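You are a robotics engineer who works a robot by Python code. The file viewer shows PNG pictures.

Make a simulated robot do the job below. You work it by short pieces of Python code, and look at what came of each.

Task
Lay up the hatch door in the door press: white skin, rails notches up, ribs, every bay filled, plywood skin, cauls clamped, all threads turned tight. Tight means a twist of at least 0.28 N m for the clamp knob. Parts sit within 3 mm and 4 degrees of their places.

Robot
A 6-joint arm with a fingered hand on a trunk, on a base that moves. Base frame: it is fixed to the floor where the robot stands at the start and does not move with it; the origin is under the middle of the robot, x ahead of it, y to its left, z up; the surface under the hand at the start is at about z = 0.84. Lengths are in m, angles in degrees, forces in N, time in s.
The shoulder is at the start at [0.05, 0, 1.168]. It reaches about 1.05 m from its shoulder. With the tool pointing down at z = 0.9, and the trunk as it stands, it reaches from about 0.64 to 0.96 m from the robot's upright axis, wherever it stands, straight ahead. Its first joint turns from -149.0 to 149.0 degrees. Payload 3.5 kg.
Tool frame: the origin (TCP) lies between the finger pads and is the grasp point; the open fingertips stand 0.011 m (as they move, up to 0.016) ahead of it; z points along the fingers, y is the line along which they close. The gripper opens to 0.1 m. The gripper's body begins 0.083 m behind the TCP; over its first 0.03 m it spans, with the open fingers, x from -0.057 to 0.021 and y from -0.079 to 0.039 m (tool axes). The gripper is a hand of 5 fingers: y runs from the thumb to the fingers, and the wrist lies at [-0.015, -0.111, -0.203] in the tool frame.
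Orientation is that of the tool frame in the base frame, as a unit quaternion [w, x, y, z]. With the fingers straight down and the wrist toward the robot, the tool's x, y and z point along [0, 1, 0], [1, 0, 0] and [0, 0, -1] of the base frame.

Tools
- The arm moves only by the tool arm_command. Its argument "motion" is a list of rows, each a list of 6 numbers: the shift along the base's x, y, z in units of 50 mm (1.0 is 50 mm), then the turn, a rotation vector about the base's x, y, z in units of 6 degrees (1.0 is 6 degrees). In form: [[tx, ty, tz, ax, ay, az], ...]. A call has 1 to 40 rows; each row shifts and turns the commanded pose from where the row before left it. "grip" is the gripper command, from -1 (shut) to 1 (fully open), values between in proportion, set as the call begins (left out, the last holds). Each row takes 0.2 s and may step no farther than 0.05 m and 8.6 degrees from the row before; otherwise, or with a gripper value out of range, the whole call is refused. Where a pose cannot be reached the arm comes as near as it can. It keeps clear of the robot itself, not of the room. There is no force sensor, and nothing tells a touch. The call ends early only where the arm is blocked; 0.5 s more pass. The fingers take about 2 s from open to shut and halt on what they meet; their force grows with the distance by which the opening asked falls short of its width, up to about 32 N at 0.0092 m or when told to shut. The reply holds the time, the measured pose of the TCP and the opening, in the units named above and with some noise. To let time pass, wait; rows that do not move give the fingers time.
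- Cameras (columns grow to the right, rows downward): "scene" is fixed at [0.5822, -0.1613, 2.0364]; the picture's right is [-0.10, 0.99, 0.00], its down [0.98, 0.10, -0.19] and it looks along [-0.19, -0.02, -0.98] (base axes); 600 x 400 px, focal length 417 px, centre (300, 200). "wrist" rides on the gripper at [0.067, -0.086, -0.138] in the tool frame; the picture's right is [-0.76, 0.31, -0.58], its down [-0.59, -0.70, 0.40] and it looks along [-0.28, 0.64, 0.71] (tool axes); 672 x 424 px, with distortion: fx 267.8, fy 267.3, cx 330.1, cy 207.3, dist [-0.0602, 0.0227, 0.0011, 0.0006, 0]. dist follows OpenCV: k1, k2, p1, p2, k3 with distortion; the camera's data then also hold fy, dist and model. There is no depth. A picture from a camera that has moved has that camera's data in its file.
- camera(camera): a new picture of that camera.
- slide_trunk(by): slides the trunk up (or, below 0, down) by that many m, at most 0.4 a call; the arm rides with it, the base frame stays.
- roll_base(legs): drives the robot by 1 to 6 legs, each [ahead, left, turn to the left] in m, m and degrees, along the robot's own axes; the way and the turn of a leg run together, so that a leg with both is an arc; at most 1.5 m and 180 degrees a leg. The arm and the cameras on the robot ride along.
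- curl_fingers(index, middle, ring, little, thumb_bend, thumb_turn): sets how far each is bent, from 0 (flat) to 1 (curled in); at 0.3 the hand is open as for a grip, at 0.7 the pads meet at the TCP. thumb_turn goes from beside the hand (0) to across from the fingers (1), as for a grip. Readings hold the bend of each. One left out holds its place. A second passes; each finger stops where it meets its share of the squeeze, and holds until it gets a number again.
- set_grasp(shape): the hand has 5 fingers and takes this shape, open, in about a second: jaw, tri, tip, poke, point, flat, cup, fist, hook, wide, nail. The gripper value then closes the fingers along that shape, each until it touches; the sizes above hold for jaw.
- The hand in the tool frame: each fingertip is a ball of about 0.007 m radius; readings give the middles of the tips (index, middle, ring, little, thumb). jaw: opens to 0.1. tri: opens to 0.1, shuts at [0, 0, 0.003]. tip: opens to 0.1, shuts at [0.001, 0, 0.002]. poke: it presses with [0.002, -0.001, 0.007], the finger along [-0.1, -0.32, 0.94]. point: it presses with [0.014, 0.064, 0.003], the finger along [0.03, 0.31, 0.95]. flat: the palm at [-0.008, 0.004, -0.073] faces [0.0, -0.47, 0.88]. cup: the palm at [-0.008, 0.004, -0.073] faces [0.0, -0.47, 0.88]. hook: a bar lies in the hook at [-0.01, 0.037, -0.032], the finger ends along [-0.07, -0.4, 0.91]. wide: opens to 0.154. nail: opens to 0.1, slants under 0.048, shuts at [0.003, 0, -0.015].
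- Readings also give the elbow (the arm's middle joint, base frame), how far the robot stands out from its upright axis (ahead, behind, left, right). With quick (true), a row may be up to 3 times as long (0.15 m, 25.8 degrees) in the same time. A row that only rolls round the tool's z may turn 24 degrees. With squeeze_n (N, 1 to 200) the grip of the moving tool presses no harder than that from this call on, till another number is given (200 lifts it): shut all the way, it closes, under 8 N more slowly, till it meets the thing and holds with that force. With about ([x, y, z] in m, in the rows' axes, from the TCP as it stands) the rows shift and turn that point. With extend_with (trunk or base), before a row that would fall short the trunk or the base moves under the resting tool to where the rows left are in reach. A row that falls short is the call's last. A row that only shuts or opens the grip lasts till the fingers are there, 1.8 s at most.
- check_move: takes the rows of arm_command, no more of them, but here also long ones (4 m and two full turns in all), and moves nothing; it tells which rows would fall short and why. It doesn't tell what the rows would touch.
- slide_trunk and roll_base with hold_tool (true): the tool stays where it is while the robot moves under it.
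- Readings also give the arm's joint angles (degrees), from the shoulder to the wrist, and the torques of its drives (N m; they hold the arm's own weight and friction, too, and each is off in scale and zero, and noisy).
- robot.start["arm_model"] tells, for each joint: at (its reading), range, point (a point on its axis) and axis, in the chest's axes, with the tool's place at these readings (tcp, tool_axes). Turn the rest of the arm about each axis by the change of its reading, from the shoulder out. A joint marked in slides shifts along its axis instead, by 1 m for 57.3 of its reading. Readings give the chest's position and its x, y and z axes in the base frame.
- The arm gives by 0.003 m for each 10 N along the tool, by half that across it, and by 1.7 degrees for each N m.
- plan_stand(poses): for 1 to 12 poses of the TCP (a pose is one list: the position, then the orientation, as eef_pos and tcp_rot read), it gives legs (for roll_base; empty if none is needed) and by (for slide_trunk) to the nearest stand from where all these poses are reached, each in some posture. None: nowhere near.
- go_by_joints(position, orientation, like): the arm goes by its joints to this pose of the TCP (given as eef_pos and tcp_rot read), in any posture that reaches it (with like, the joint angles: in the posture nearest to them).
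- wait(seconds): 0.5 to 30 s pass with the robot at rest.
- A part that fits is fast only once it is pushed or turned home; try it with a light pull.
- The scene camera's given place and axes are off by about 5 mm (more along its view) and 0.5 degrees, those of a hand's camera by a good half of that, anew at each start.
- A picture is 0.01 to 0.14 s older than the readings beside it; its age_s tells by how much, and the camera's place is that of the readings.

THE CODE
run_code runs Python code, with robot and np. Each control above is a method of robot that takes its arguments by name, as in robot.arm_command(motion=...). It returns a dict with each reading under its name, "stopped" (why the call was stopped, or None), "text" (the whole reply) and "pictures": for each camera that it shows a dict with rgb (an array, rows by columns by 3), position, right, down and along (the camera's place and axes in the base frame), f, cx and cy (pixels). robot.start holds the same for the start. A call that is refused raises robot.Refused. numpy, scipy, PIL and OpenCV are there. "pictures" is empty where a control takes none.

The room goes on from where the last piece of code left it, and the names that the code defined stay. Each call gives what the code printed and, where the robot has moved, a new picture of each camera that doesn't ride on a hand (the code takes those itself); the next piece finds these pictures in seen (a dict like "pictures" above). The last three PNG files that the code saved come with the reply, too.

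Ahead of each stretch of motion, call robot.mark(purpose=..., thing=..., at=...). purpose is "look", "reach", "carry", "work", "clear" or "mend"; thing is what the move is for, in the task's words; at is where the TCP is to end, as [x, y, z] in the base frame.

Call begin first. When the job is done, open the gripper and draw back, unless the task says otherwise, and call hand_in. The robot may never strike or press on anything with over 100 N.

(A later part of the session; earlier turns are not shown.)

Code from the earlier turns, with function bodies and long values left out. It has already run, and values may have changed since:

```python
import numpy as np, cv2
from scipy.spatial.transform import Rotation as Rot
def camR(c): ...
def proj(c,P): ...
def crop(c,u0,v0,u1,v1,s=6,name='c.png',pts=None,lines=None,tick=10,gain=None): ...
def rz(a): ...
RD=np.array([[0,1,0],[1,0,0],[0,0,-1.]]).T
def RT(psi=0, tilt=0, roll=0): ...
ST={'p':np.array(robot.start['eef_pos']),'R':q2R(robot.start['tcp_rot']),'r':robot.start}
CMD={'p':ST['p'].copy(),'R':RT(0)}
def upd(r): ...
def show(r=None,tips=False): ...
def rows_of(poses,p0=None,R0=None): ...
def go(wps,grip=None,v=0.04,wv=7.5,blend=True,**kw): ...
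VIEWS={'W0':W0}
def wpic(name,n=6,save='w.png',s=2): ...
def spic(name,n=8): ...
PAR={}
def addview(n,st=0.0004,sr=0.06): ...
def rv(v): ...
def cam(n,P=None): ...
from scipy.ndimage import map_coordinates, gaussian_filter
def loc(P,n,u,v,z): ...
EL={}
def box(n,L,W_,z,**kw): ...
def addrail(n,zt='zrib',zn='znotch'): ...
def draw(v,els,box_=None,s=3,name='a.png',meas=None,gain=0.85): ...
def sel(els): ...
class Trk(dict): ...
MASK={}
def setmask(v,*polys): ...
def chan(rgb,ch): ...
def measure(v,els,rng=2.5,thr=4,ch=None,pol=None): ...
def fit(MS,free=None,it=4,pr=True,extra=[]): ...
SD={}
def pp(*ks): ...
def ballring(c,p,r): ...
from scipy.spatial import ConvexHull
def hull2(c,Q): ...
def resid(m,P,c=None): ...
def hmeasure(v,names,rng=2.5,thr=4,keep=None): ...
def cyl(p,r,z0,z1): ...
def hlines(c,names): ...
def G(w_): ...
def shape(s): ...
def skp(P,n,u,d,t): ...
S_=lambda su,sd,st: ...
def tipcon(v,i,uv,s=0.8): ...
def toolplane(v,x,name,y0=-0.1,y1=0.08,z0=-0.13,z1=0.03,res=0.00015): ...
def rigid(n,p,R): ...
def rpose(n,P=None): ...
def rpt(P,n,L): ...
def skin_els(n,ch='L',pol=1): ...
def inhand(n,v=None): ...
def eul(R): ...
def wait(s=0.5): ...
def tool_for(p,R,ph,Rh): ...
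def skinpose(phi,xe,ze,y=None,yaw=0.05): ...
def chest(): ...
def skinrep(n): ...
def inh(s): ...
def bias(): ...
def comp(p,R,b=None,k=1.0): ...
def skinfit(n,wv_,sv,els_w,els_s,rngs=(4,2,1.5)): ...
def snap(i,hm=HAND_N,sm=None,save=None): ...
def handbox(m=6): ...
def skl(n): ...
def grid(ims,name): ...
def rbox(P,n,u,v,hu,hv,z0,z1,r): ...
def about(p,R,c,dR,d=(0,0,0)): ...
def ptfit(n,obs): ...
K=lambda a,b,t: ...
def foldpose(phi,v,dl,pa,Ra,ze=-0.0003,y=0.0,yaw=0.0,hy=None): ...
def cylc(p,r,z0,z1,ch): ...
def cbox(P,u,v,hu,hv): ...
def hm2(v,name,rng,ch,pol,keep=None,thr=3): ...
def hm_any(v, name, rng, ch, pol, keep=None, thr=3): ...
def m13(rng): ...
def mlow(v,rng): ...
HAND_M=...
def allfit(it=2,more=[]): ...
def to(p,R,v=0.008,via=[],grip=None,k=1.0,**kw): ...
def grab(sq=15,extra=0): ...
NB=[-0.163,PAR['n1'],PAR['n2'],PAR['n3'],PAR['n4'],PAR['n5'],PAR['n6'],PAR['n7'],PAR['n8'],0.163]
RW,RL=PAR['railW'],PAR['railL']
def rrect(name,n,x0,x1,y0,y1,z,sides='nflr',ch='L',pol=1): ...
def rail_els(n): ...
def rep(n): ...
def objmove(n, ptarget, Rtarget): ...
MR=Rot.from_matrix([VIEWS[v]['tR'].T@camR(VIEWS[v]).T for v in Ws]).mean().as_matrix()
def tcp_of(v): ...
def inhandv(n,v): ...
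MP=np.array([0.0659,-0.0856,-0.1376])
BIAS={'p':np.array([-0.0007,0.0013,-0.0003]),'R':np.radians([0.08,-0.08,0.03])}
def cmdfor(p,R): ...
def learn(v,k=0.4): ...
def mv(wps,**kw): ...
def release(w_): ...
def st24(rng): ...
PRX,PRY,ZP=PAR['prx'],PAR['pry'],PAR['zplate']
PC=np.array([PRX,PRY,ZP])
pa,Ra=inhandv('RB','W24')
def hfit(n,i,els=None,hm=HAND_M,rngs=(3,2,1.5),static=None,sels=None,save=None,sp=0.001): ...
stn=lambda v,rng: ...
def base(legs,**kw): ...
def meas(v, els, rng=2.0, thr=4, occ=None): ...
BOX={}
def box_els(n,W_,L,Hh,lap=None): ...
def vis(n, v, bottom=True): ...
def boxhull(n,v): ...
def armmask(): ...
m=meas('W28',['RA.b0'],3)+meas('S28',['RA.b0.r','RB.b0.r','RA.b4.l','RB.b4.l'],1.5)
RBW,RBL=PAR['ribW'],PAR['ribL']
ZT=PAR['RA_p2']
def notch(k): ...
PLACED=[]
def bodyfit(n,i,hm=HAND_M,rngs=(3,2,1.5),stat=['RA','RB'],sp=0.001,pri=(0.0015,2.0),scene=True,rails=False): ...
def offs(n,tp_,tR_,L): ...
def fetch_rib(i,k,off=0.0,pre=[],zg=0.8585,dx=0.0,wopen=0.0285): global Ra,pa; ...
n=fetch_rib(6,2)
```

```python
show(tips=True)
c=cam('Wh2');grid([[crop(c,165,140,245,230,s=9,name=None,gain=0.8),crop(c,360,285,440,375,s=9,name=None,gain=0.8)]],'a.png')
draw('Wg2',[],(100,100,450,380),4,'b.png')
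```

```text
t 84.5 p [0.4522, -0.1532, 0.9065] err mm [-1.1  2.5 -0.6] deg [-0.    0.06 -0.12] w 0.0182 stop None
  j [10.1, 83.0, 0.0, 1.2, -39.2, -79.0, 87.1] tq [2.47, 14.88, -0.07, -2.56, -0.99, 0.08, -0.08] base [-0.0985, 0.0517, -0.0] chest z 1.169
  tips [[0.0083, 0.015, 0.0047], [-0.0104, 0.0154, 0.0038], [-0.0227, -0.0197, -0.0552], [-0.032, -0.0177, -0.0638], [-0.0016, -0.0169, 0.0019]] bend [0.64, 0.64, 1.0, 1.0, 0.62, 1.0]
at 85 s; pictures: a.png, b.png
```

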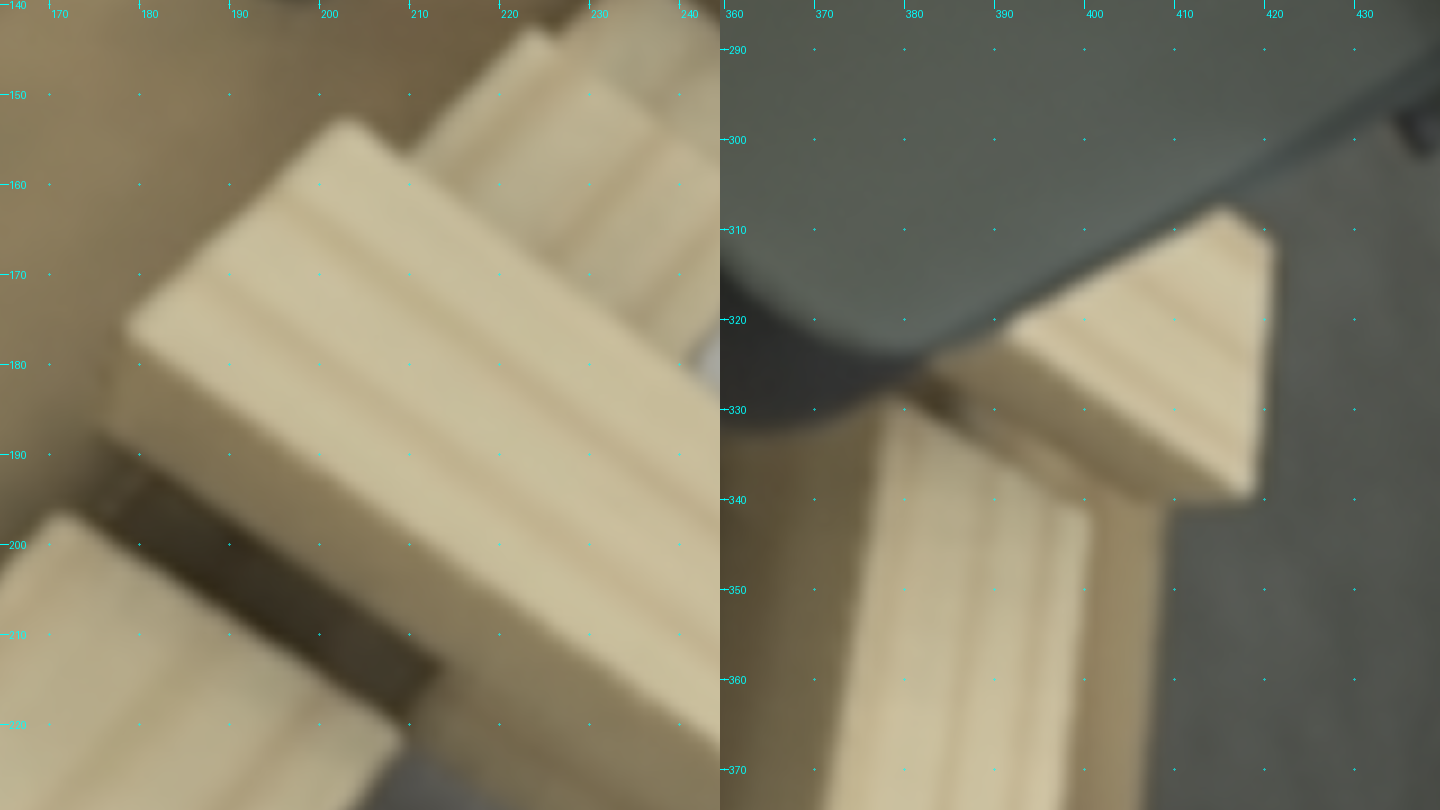

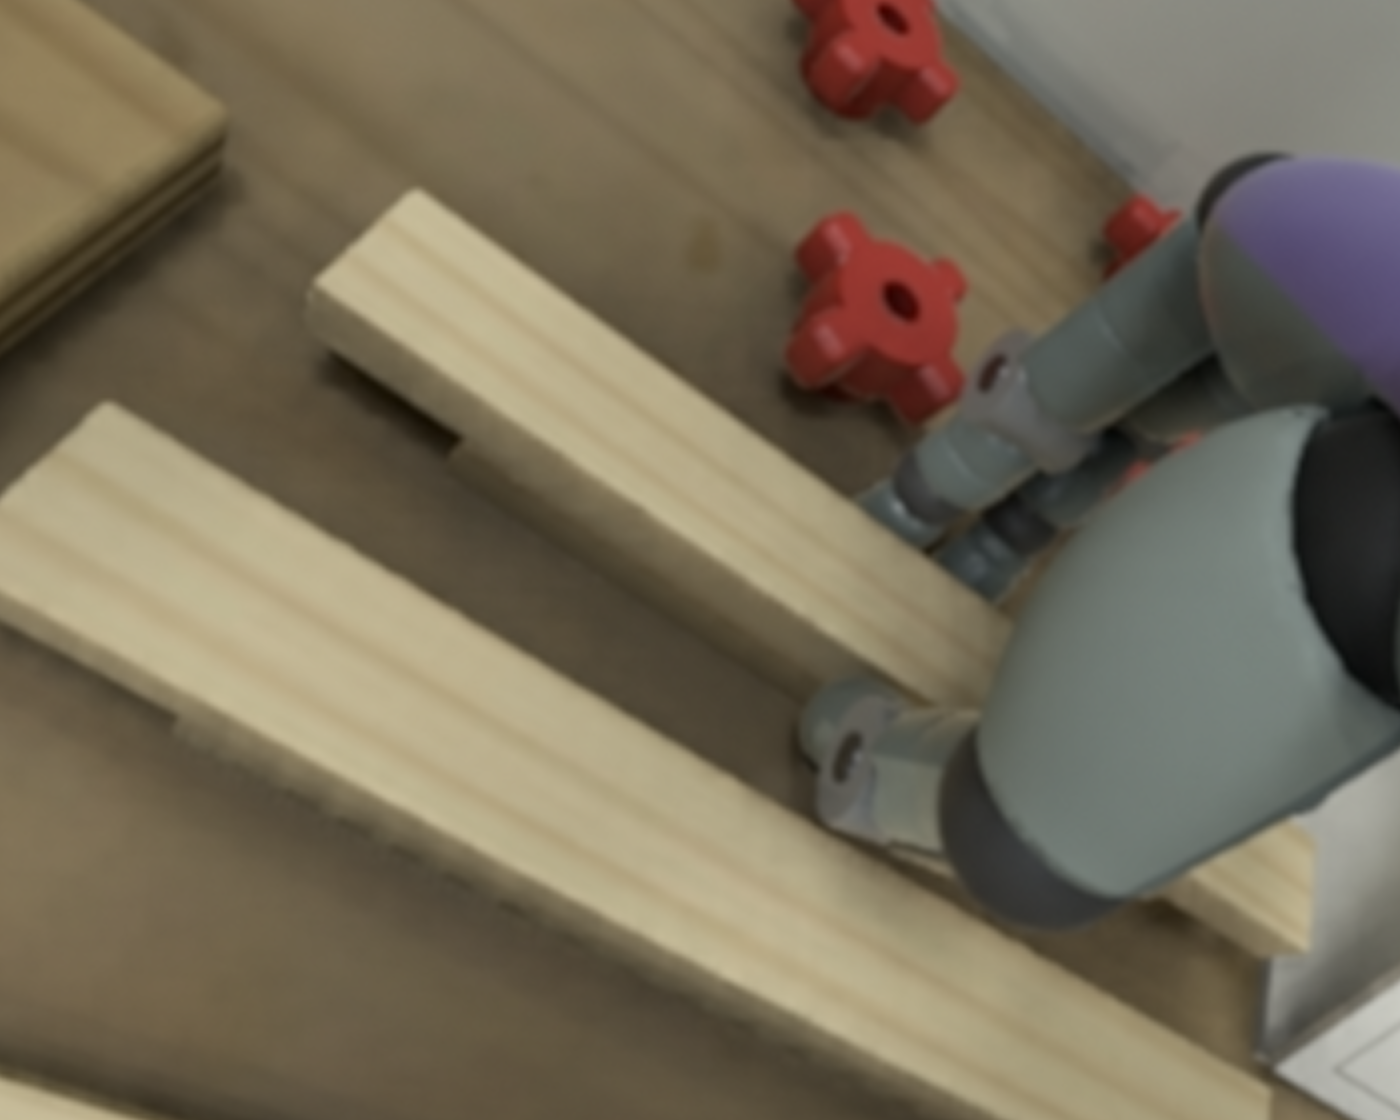

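```python
ptfit('r2',[('Wh2',(-RBW/2,RBL/2,0),(178.3,175.8)),('Wh2',(RBW/2,RBL/2,0),(202.8,152.2)),('Wh2',(RBW/2,-RBL/2,0),(421.2,311.3)),('Wh2',(-RBW/2,-RBL/2,0),(419.2,340.3)),('Wh2',(-RBW/2,RBL/2,-0.012),(176,188))])
def refit(n,v,rngs=(2,1.5),stat=['RA','RB'],sv=None,more=[],extra=[]):
    for rng in rngs:
        oc=[boxhull(q,v) for q in [n]+PLACED]
        m=meas(v,vis(n,v),rng)+meas(v,stat,rng+0.5,occ=oc)
        for q in PLACED: m+=meas(v,[q+'.t'],rng,occ=oc[:1])
        if sv: m+=meas(sv,[n+'.t'],1.2)
        fit(m,[n+'_*',v+'_*']+more,pr=rng==rngs[-1],extra=extra)
    p,R=rpose(n);a,b=inhandv(n,v)
    print(n,'rel press',np.round((p-PC)*1000,1),'rpy',eul(R),'| in hand',np.round(a*1000,1),'moved',np.round((a-pa)*1e3,1),np.round(np.degrees(Rot.from_matrix(b@Ra.T).as_rotvec()),2),'view',np.round([PAR[v+'_t%d'%k]*1e3 for k in range(3)],1),'sd',np.round([SD[n+'_p%d'%k]*1e3 for k in range(3)],2))
    return m
m=refit('r2','Wh2',sv='Sh2')
mm=m+measure('S28',['RA','RB'],1.5)+measure('W27',['RA','rib4','rib5','rib6','f3'],1.5)+hm2('W27','studfl',2,'Y',-1)+hm2('Wh2','studfr',2,'Y',-1)+measure('Wh2',['rib5.n','rib4.l','rib4.n','rib4.f','rib3.l','rib3.n','rib3.f'],2)
fit(mm,['RA_*','RB_*','r2_*','Wh2*','W27*']);rep('RA');rep('RB');pp('Wh2*')
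print([(x['e'],len(x['r']),np.round(np.median(x['r']),2)) for x in mm if x['v']=='Wh2'])
ZT=(PAR['RA_p2']+PAR['RB_p2'])/2;c_,Rt=notch(2);offs('r2',c_,Rt,0.166);print(eul(rpose('r2')[1]),eul(Rt),inhandv('r2','Wh2')[0])
draw('Wh2',['r2','RA','RB'],None,2,'w.png')
```

```text
pt res [ 0.3  0.5  0.6  0.7  0.5  0.6 -0.2 -0.7 -1.1 -1.1]
n 625 med|r| 0.175 out 0.006
r2 rel press [  1.9 -47.2  46.3] rpy [ -0.3   -1.62 -91.23] | in hand [-1.7  0.5  3.2] moved [-0.4  0.8  7.5] [-1.93 -0.29  0.69] view [ 1.1 -2.7  0.2] sd [0.1  0.14 0.17]
n 1819 med|r| 0.116 out 0.008
RA rel press [83.2 -0.7 27.2] rpy [-0.08  0.4   0.  ] | in hand [ 80.7 -47.4  20. ] [ 1.87  0.15 91.04]
RB rel press [-82.9   0.4  28.8] rpy [ 0.07 -0.88  0.02] | in hand [-85.4 -45.5  19.1] [ 2.01 -1.12 91.02]
Wh2_t0 0.7±0.2; Wh2_r0 0.14°±0.04; Wh2_t1 -1.8±0.1; Wh2_r1 -0.03°±0.06; Wh2_t2 0.7±0.2; Wh2_r2 -0.07°±0.01
[('r2.t.n', 35, np.float64(0.06)), ('r2.t.f', 31, np.float64(-0.01)), ('r2.t.l', 19, np.float64(-0.0)), ('r2.t.r', 11, np.float64(0.02)), ('r2.u.n', 15, np.float64(0.05)), ('RA.b0.n', 21, np.float64(0.2)), ('RA.b0.f', 22, np.float64(-0.11)), ('RA.b0.l', 18, np.float64(0.04)), ('RA.b1.n', 8, np.float64(0.49)), ('RA.b1.f', 8, np.float64(-0.13)), ('RA.b1.r', 15, np.float64(0.07)), ('RA.b2.n', 59, np.float64(0.14)), ('RA.b2.f', 59, np.float64(-0.35)), ('RA.b2.l', 36, np.float64(-0.34)), ('RA.b3.n', 40, np.float64(0.02)), ('RA.b3.f', 21, np.float64(0.01)), ('RA.b3.r', 44, np.float64(0.18)), ('RA.e0.r', 14, np.float64(0.16)), ('RB.b2.n', 48, np.float64(-0.01)), ('RB.b2.f', 46, np.float64(0.01)), ('RA.b0.r', 15, np.float64(0.11)), ('studfr', 70, np.float64(-0.17)), ('rib3.n', 40, np.float64(0.02)), ('rib3.f', 40, np.float64(0.01)), ('rib3.l', 8, np.float64(-0.1)), ('rib4.n', 39, np.float64(-0.02)), ('rib4.f', 39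, np.float64(0.04)), ('rib4.l', 8, np.float64(-0.05)), ('rib5.n', 35, np.float64(-0.16))]
  ends off target: + [ 1.6 -1.4 18.3]  - [ 1.6  1.6 19.4]
[ -0.4   -1.83 -91.38] [  0.     0.   -90.37] [-0.00155427  0.00067791  0.00341574]
at 85 s; pictures: w.png
```

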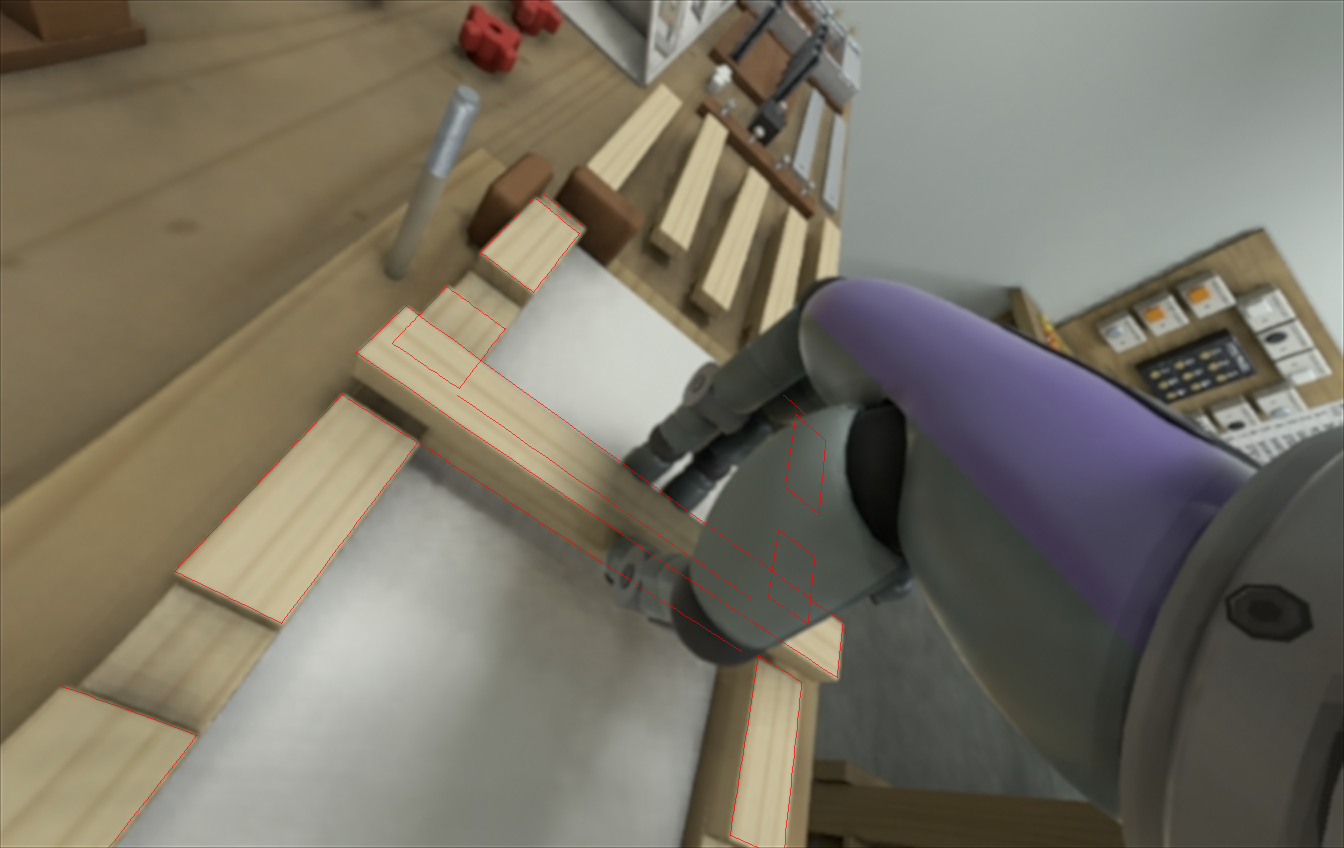

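```python
def rough(n,v,rng=9):
    # search the slip along the fingers, then refine
    best=None;p0,R0=rpose(n);tR=tcp_of(v)[1]
    for dz in np.arange(-0.004,0.0101,0.001):
        rigid(n,p0+tR@[0,0,dz],R0);m=meas(v,[n+'.t'],2.0,thr=7)
        sc=sum((np.abs(resid(x,PAR))<1.5).sum()*(2 if x['e'][-1] in 'lr' else 1) for x in m)
        if best is None or sc>best[0]: best=(sc,dz)
    rigid(n,p0+tR@[0,0,best[1]],R0);return best
def bodyfit(n,i,hm=HAND_M,rngs=(3,2,1.5),stat=['RA','RB'],sp=0.0012,scene=True,search=True):
    v='W%s'%i;sv='S%s'%i;wpic(v,save=None);addview(v,sp,0.1);setmask(v,hm,[(420,270),(470,270),(470,310),(420,310)])
    spic(sv);setmask(sv,*armmask())
    t0,tR=tcp_of(v);tp=0.4*t0+0.6*(CMD['p']+BIAS['p']);rigid(n,tp+tR@pa,tR@Ra)
    for k in range(3): PAR[v+'_t%d'%k]=(tp-t0)[k]
    if search: print('slip search',rough(n,v))
    def inh_prior(P):
        c=VIEWS[v];g=lambda k:np.array([P[v+k+str(j)] for j in range(3)])
        R=rv(g('_r'))@camR(c).T@MR.T;t=c['position']+g('_t')-R@MP;p,Rn=rpose(n,P)
        return np.r_[(R.T@(p-t)-pa)/[0.002,0.002,0.005],Rot.from_matrix(R.T@Rn@Ra.T).as_rotvec()/np.radians(2.5)]
    return refit(n,v,rngs,stat,sv if scene else None,extra=[inh_prior])
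def place_rib(k,h0=0.0145):
    global pa,Ra
    n='r%d'%k;c_,Rt=notch(k);pa,Ra=inhandv(n,LASTV[0]);h=rpose(n)[0][2]-c_[2]
    t1=objmove(n,c_+[0,0,max(h0,h-0.003)],Rt);t2=objmove(n,c_+[0,0,min(0.009,h)],Rt);t3=objmove(n,c_+[0,0,-0.0003],Rt)
    robot.mark(purpose='carry',thing='rib',at=[float(x) for x in t3[0]])
    go([t1+(0.003,),t2+(0.005,),t3+(0.005,)],hold=0)
    bodyfit(n,'p%d'%k,search=False);offs(n,c_,Rt,0.166)
LASTV=['Wh2']
place_rib(2)
draw('Wp2',['r2','RA','RB'],(0,50,480,424),3,'w.png')
```

```text
t 86.0 p [0.4499, -0.154, 0.8876] err mm [-1.8  1.9 -0.3] deg [-0.22 -0.08 -0.44] w 0.0182 stop None
  j [11.0, 81.2, 0.0, 1.1, -37.6, -76.3, 86.9] tq [2.2, 14.68, 0.04, -2.85, -0.9, 0.13, 0.01] base [-0.0985, 0.0517, -0.0] chest z 1.169
n 668 med|r| 0.127 out 0.022
r2 rel press [ -0.2 -48.1  27.6] rpy [ -0.52   2.25 -90.37] | in hand [-1.7  0.5  4. ] moved [-0.1 -0.1  0.6] [ 2.27 -0.56 -0.31] view [ 1.1 -1.3  1. ] sd [0.1  0.12 0.17]
  ends off target: + [-0.4 -0.9 -1.2]  - [-0.4 -1.   0.3]
at 86 s; pictures: scene, w.png
```

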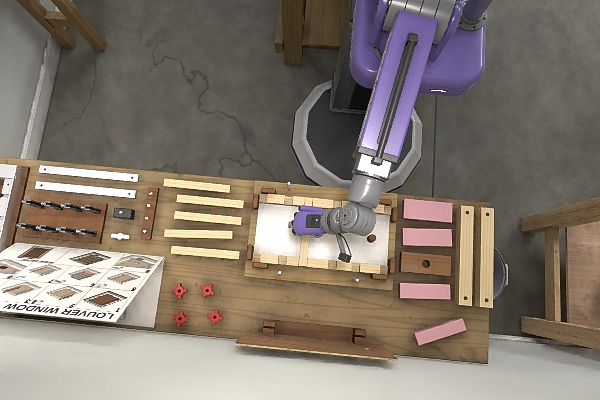

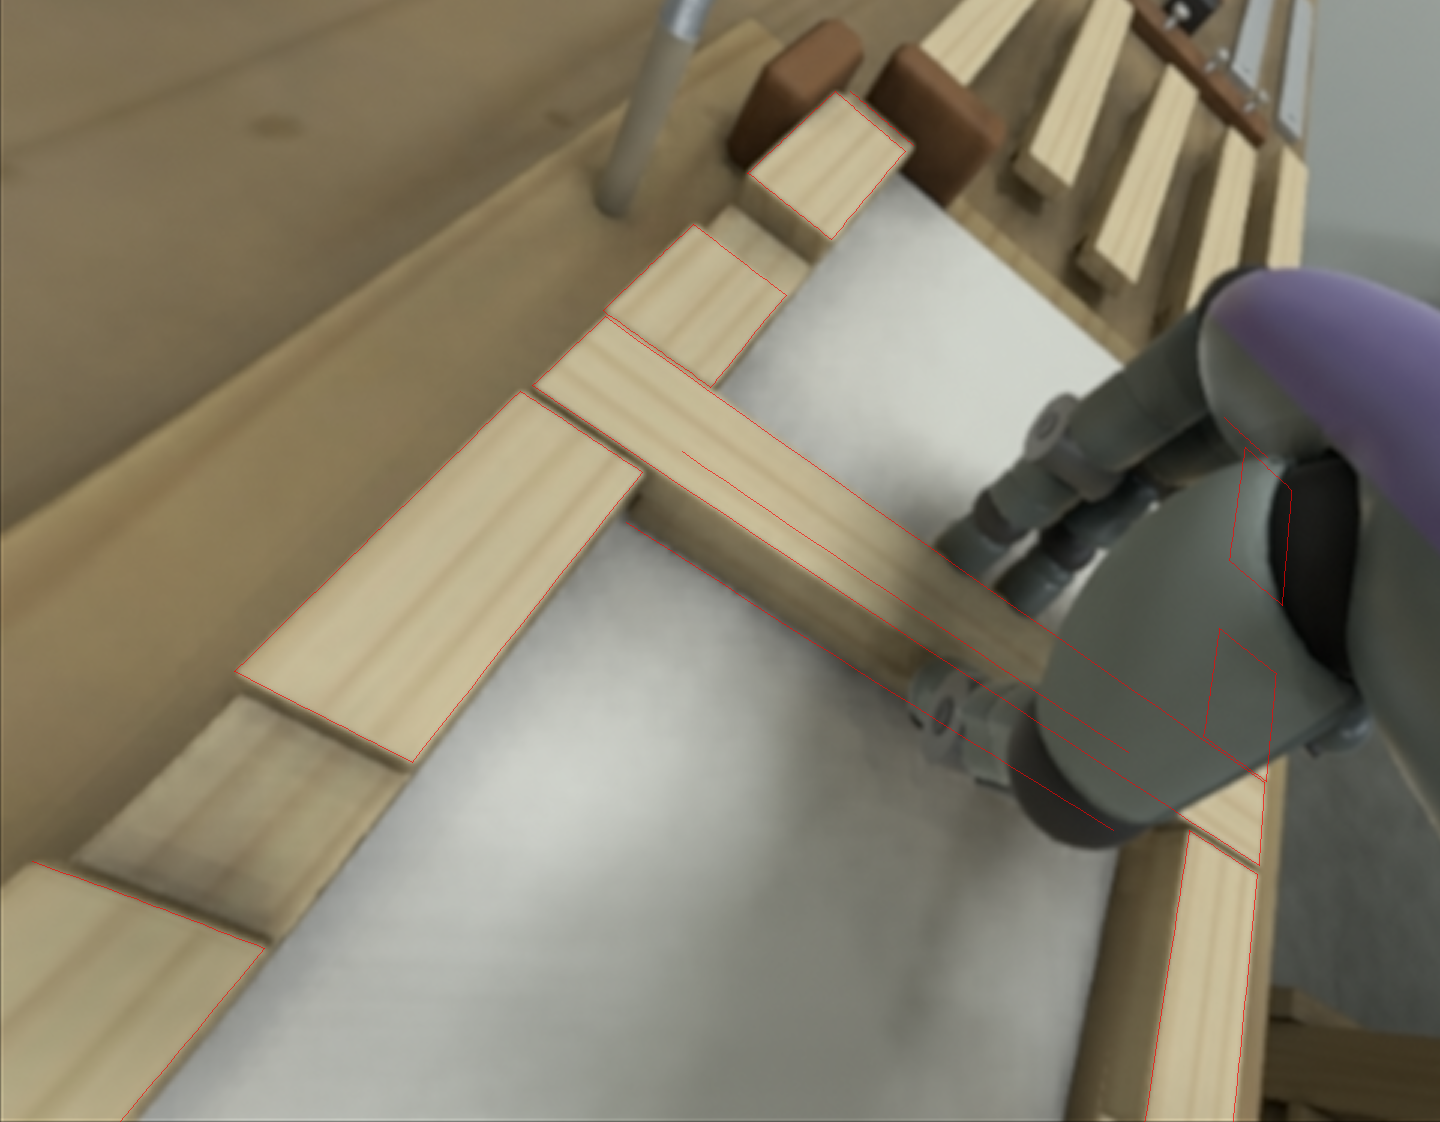

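```python
def grab(sq=15,extra=3):
    r=robot.arm_command(motion=[[0.]*6]*(1+extra),grip=-1,squeeze_n=sq);upd(r)
    for _ in range(2):
        if r['shape']=='tri' and r['bend'][2]<0.985: r=robot.wait(seconds=0.5);upd(r)
    print('grab t',r['time_s'],'w',r['gripper_width'],'tips',[r['fingertips'][i] for i in(0,1,4)],'bend',r['bend'])
def leave(thing,w_,nxt,z=0.935):
    # let go; returns the first waypoints of the way to the next grasp
    p=CMD['p']+BIAS['p'];R=rv(BIAS['R'])@CMD['R']
    robot.mark(purpose='clear',thing=thing,at=[float(p[0]),float(p[1]),z]);release(w_)
    return p,R
def next_rib(i,k,off=0.0,**kw):
    p,R=leave('rib',0.0295,None)
    s='rib%d'%i;g=loc(PAR,s,off,0,0.935)
    mid=np.array([0.45+0.4*(g[0]-0.45),-0.30,0.95])
    pre=[(p+[0,0,0.02],R,0.015),(np.array([0.45,p[1]-0.02,0.95]),R,0.035)]
    if p[1]>-0.25: pre.append((mid,RT(-35),0.045))
    pre.append((g,RT(np.degrees(PAR[s+'a'])),0.04))
    n=fetch_rib(i,k,off,pre=pre,**kw);LASTV[0]='Wh%d'%k
    draw('Wh%d'%k,[n+'.t','RA','RB'],(0,30,480,424),2,'w.png')
PLACED.append('r2')
_src=fetch_rib
next_rib(5,3,wopen=0.0295)
```

```text
t 87.6 w 0.029
t 92.4 p [0.5322, -0.4269, 0.8593] err mm [-1.5  1.   0.7] deg [ 0.08  0.02 -0.15] w 0.0292 stop None
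  j [46.3, 81.3, 0.0, 12.1, 31.3, -58.0, -58.4] tq [2.22, 22.27, 0.0, -3.12, 0.87, 0.53, 0.01] base [-0.0985, 0.0517, -0.0] chest z 1.1681
grab t 94.2 w 0.0162 tips [[0.0075, 0.015, 0.004], [-0.0098, 0.0145, 0.0048], [0.0, -0.018, 0.0026]] bend [0.64, 0.64, 0.99, 1.0, 0.63, 1.0]
in hand [ 0.2  0.2 -3.7] [-0.04  1.58 -2.1 ] expected [-0.  -1.1 -4.1]
t 97.7 p [0.4739, -0.1649, 0.9754] err mm [ 22.7 -89.4  66.1] deg [ 0.74  0.37 18.41] w 0.0157 stop None
  j [13.7, 91.1, 0.0, 0.3, -32.8, -71.0, 61.4] tq [2.18, 15.14, 0.1, 0.51, -0.85, 0.58, 0.0] base [-0.0985, 0.0517, -0.0] chest z 1.168
slip search (np.int64(95), np.float64(0.002))
n 331 med|r| 0.180 out 0.109
r3 rel press [ 7.7 -5.4 84.2] rpy [  1.1    1.88 -69.63] | in hand [-0.6 -0.1 -4.1] moved [-0.8 -0.4 -0.4] [-0.29  1.06 -2.12] view [-15.8  47.2 -35.4] sd [0.14 0.14 0.16]
  ends off target: + [ 2.4 -9.  30.3]  - [ 12.8 -67.7  27.1]
err [ 11.3 -50.2  37.6] bias [  2.8 -14.2  11.2] [0.88 0.29 5.56]
at 98 s; pictures: scene, w.png
```

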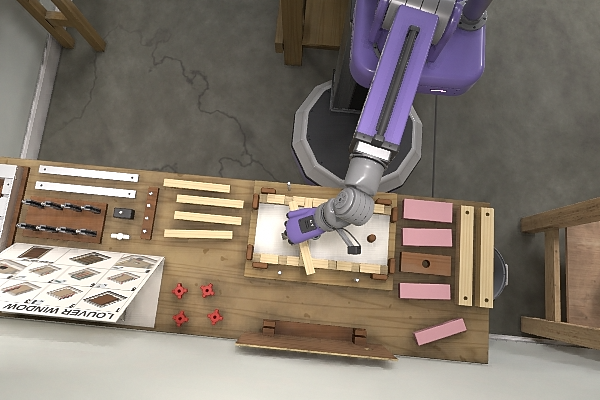

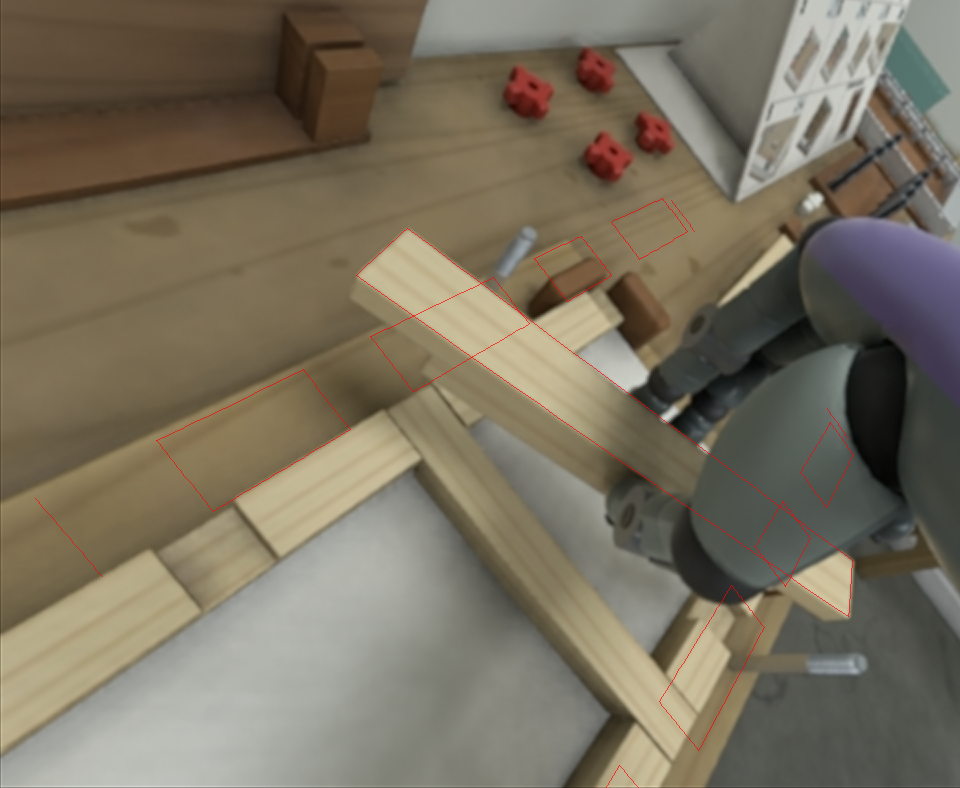

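```python
print(ST['r']['text']);print({k:v for k,v in ST['r'].items() if k not in('text','pictures')}.keys())
BIAS['p']=np.array([-0.0008,0.0013,-0.0001]);BIAS['R']=np.radians([0.15,0.1,-0.1])
for k in range(3): PAR['Wh3_t%d'%k]=0;PAR['Wh3_r%d'%k]=0
t0,tR=tcp_of('Wh3');print(t0,ST['p'])
print(robot.check_move(motion=[[0,0,0,0,0,0]])['text'])
T=np.array(ST['r']['fingertips']);print(ST['p']+T@ST['R'].T)
```

```text
time_s: 97.7
eef_pos: [0.4739, -0.1649, 0.9754]
tcp_rot: [0.009, 0.985, 0.175, 0.001]
gripper_width: 0.0157
shape: tri
bend: [0.64, 0.64, 1.0, 1.0, 0.64, 1.0]
fingertips: [[0.0075, 0.015, 0.004], [-0.0091, 0.0154, 0.0038], [-0.0232, -0.0191, -0.0551], [-0.0325, -0.0176, -0.0628], [-0.0013, -0.0171, 0.0032]]
joint angles: [13.7, 91.1, 0.0, 0.3, -32.8, -71.0, 61.4]
joint torques: [2.18, 15.14, 0.1, 0.51, -0.85, 0.58, 0.0]
elbow: [0.3236, -0.0389, 1.1747]
out of reach, approached as far as the arm can: row 12 (row 12: joint 3 at its end (1 is at the shoulder); short by 0.024 m and 5.0 degrees)
joints allow a turn about the tool's z of: [70.0, 0.0]
trunk travel left (down, up): [-0.663, 0.047]
robot x, y, heading: [-0.0985, 0.0517, -0.0]
stands out: [0.62, 0.332, 0.31, 0.31]
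chest position: [-0.1005, 0.0523, 1.168]
chest axes: [[1.0, -0.0018, -0.0006], [0.0018, 1.0, -0.0003], [0.0006, 0.0003, 1.0]]
dict_keys(['stopped', 'time_s', 'eef_pos', 'tcp_rot', 'gripper_width', 'shape', 'bend', 'fingertips', 'joint angles', 'joint torques', 'elbow', 'out of reach, approached as far as the arm can', "joints allow a turn about the tool's z of", 'trunk travel left (down, up)', 'robot x, y, heading', 'stands out', 'chest position', 'chest axes'])
[ 0.47473379 -0.16320713  0.97538263] [ 0.4739 -0.1649  0.9754]
every row is in reach
fingertips at the last pose, as now bent (base frame): [[0.486, -0.176, 0.972], [0.47, -0.181, 0.972], [0.445, -0.153, 1.03], [0.437, -0.158, 1.039], [0.466, -0.149, 0.972]]
[[ 0.48612766 -0.17646578  0.97166276]
 [ 0.47068024 -0.18255559  0.97188952]
 [ 0.44525962 -0.1540063   1.03017332]
 [ 0.43700597 -0.15848392  1.03791011]
 [ 0.46680649 -0.14935251  0.97189318]]
at 98 s; pictures: scene
```

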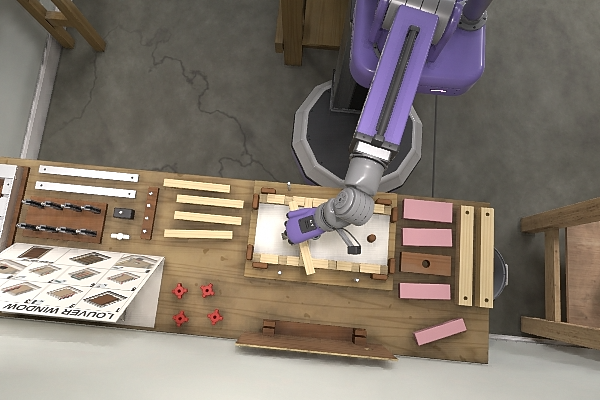

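```python
class Short(Exception): pass
def run(poses,grip=None,hold=0,quiet=False,**kw):
    rows=rows_of(poses)+[[0.]*6]*hold
    t=robot.check_move(motion=rows[:40])['text']
    if 'every row is in reach' not in t: raise Short(t)
    for i in range(0,len(rows),40):
        a=dict(kw)
        if grip is not None and i==0:a['grip']=grip
        r=robot.arm_command(motion=rows[i:i+40],**a);upd(r)
        bad=r['stopped'] or any('out of reach' in k for k in r)
        if bad: break
    if poses: CMD['p'],CMD['R']=poses[-1][0].copy(),poses[-1][1].copy()
    if bad:
        CMD['p'],CMD['R']=ST['p']-BIAS['p'],rv(-BIAS['R'])@ST['R'];raise Short(r['text'])
    if not quiet: show()
    return r
CMD['p'],CMD['R']=(t0+ST['p'])/2-BIAS['p'],rv(-BIAS['R'])@ST['R']
pa,Ra=inhandv('r3','Wh3') if False else (np.array([-0.0006,-0.0001,-0.0041]),Ra)
rigid('r3',t0+tR@pa,tR@Ra);fit(meas('Wh3',vis('r3','Wh3'),4),['r3_*']);fit(meas('Wh3',vis('r3','Wh3'),2),['r3_*']);pa,Ra=inhandv('r3','Wh3');print(pa,eul(RD@Ra))
box_els('r1',RBW,RBL,0.024,0.026)
c_,Rt=notch(1);h=0.0275;tp,tR=tool_for(c_+[0,0,h],Rt,pa,Ra)
robot.mark(purpose='carry',thing='rib',at=[float(x) for x in tp])
mv([((tp[0]+0.002,tp[1],0.97),tR,0.03),(tp+[0,0,0.01],tR,0.025),(tp,tR,0.01)],wv=8,hold=1)
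m=bodyfit('r1','h1');offs('r1',c_+[0,0,h],Rt,0.166);learn('Wh1',0.6);LASTV[0]='Wh1'
draw('Wh1',['r1.t','r2.t','RA','RB'],(0,30,480,424),2,'w.png')
```

```text
n 125 med|r| 0.097 out 0.08
n 128 med|r| 0.094 out 0.047
[-3.17603965e-04 -1.62154592e-05 -3.58332813e-03] [ 0.58  1.34 -0.31]
t 99.4 p [0.4498, -0.2101, 0.9089] err mm [-1.9  1.7 -0.5] deg [-0.    0.08  0.07] w 0.0157 stop None
  j [16.7, 83.4, 0.0, 1.7, -38.4, -74.8, 80.5] tq [2.55, 16.2, -0.01, -2.26, -0.88, 0.05, -0.09] base [-0.0985, 0.0517, -0.0] chest z 1.168
slip search (np.int64(127), np.float64(0.0))
n 562 med|r| 0.133 out 0.016
r1 rel press [   0.6 -102.8   56.1] rpy [  0.52  -0.26 -89.9 ] | in hand [-0.5 -0.4 -4.2] moved [-0.2 -0.3 -0.6] [-0.01  0.51 -0.36] view [ 0.7 -0.5  0.7] sd [0.11 0.13 0.17]
  ends off target: + [0.4 1.  1.4]  - [ 0.4 -0.4 -0.1]
err [-0.6  1.4 -0.2] bias [-0.7  1.3 -0.2] [-0.    0.09 -0.04]
at 99 s; pictures: scene, w.png
```

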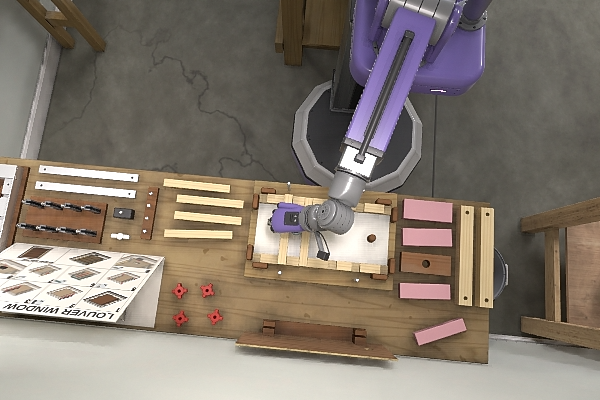

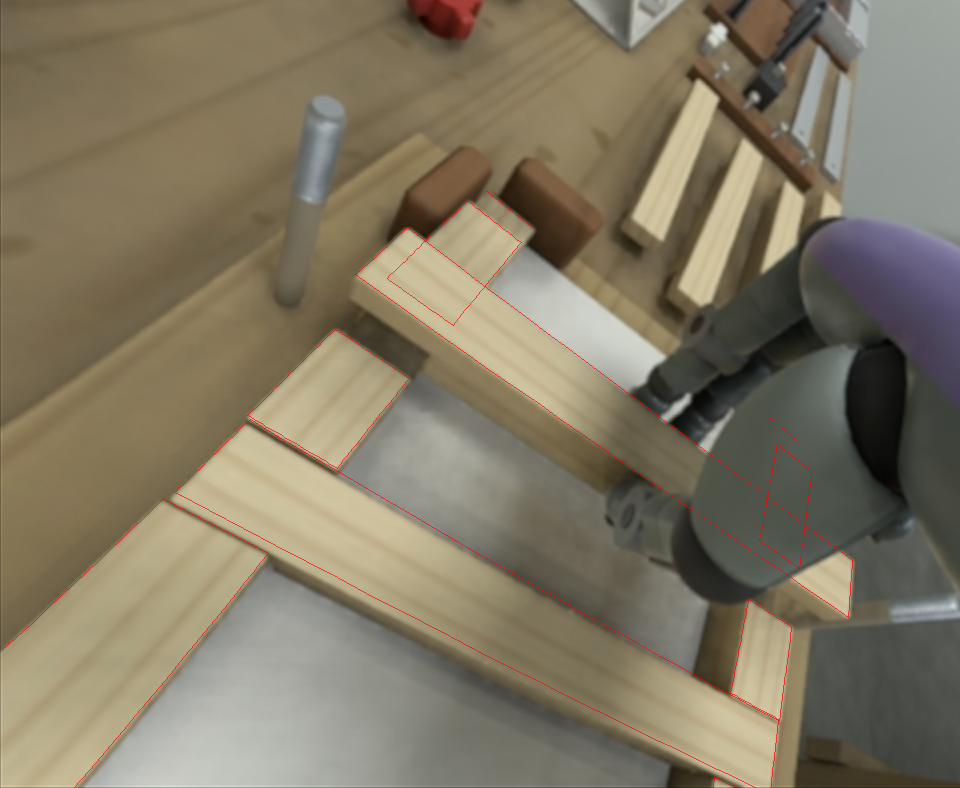

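```python
def flat(q):
    p,R=rpose(q);p[2]=ZT;rigid(q,p,rz(np.degrees(np.arctan2(R[1,0],R[0,0]))))
def refit(n,v,rngs=(2,1.5),stat=['RA','RB'],sv=None,more=[],extra=[]):
    for rng in rngs:
        oc=[boxhull(q,v) for q in [n]+PLACED]
        m=meas(v,vis(n,v),rng)+meas(v,stat,rng+0.5,occ=oc)
        if sv: m+=meas(sv,[n+'.t'],1.2)
        fit(m,[n+'_*',v+'_*']+more,pr=rng==rngs[-1],extra=extra)
    p,R=rpose(n);a,b=inhandv(n,v)
    print(n,'rel press',np.round((p-PC)*1000,1),'rpy',eul(R),'| in hand',np.round(a*1000,1),'moved',np.round((a-pa)*1e3,1),np.round(np.degrees(Rot.from_matrix(b@Ra.T).as_rotvec()),2),'view',np.round([PAR[v+'_t%d'%k]*1e3 for k in range(3)],1),'sd',np.round([SD[n+'_p%d'%k]*1e3 for k in range(3)],2))
    return m
flat('r2');refit('r1','Wh1',sv='Sh1');offs('r1',c_+[0,0,h],Rt,0.166)
place_rib(1)
draw('Wp1',['r1.t','RA','RB'],(0,30,480,424),2,'w.png')
```

```text
n 488 med|r| 0.128 out 0.008
r1 rel press [   0.6 -102.8   56.1] rpy [  0.51  -0.3  -89.9 ] | in hand [-0.5 -0.3 -4.2] moved [-0.2 -0.3 -0.6] [-0.01  0.51 -0.37] view [ 0.7 -0.4  0.6] sd [0.11 0.15 0.17]
  ends off target: + [0.4 1.  1.4]  - [ 0.4 -0.3 -0.1]
t 101.3 p [0.4491, -0.2111, 0.882] err mm [-2.1  1.   1.1] deg [0.04 0.14 0.2 ] w 0.0154 stop None
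  j [16.8, 80.7, 0.0, 2.2, -38.5, -73.3, 82.0] tq [2.59, 11.3, -0.08, -2.96, -0.03, -0.21, -0.1] base [-0.0985, 0.0517, -0.0] chest z 1.1679
n 387 med|r| 0.163 out 0.016
r1 rel press [-1.000e-01 -1.012e+02  3.310e+01] rpy [  0.73   0.84 -91.1 ] | in hand [-1.4 -2.4 -7. ] moved [-0.9 -2.1 -2.8] [0.87 0.73 0.75] view [-0.4  0.2  0.1] sd [0.28 0.33 0.67]
  ends off target: + [-0.3  0.9  6.2]  - [-0.3  3.   4. ]
at 101 s; pictures: scene, w.png
```

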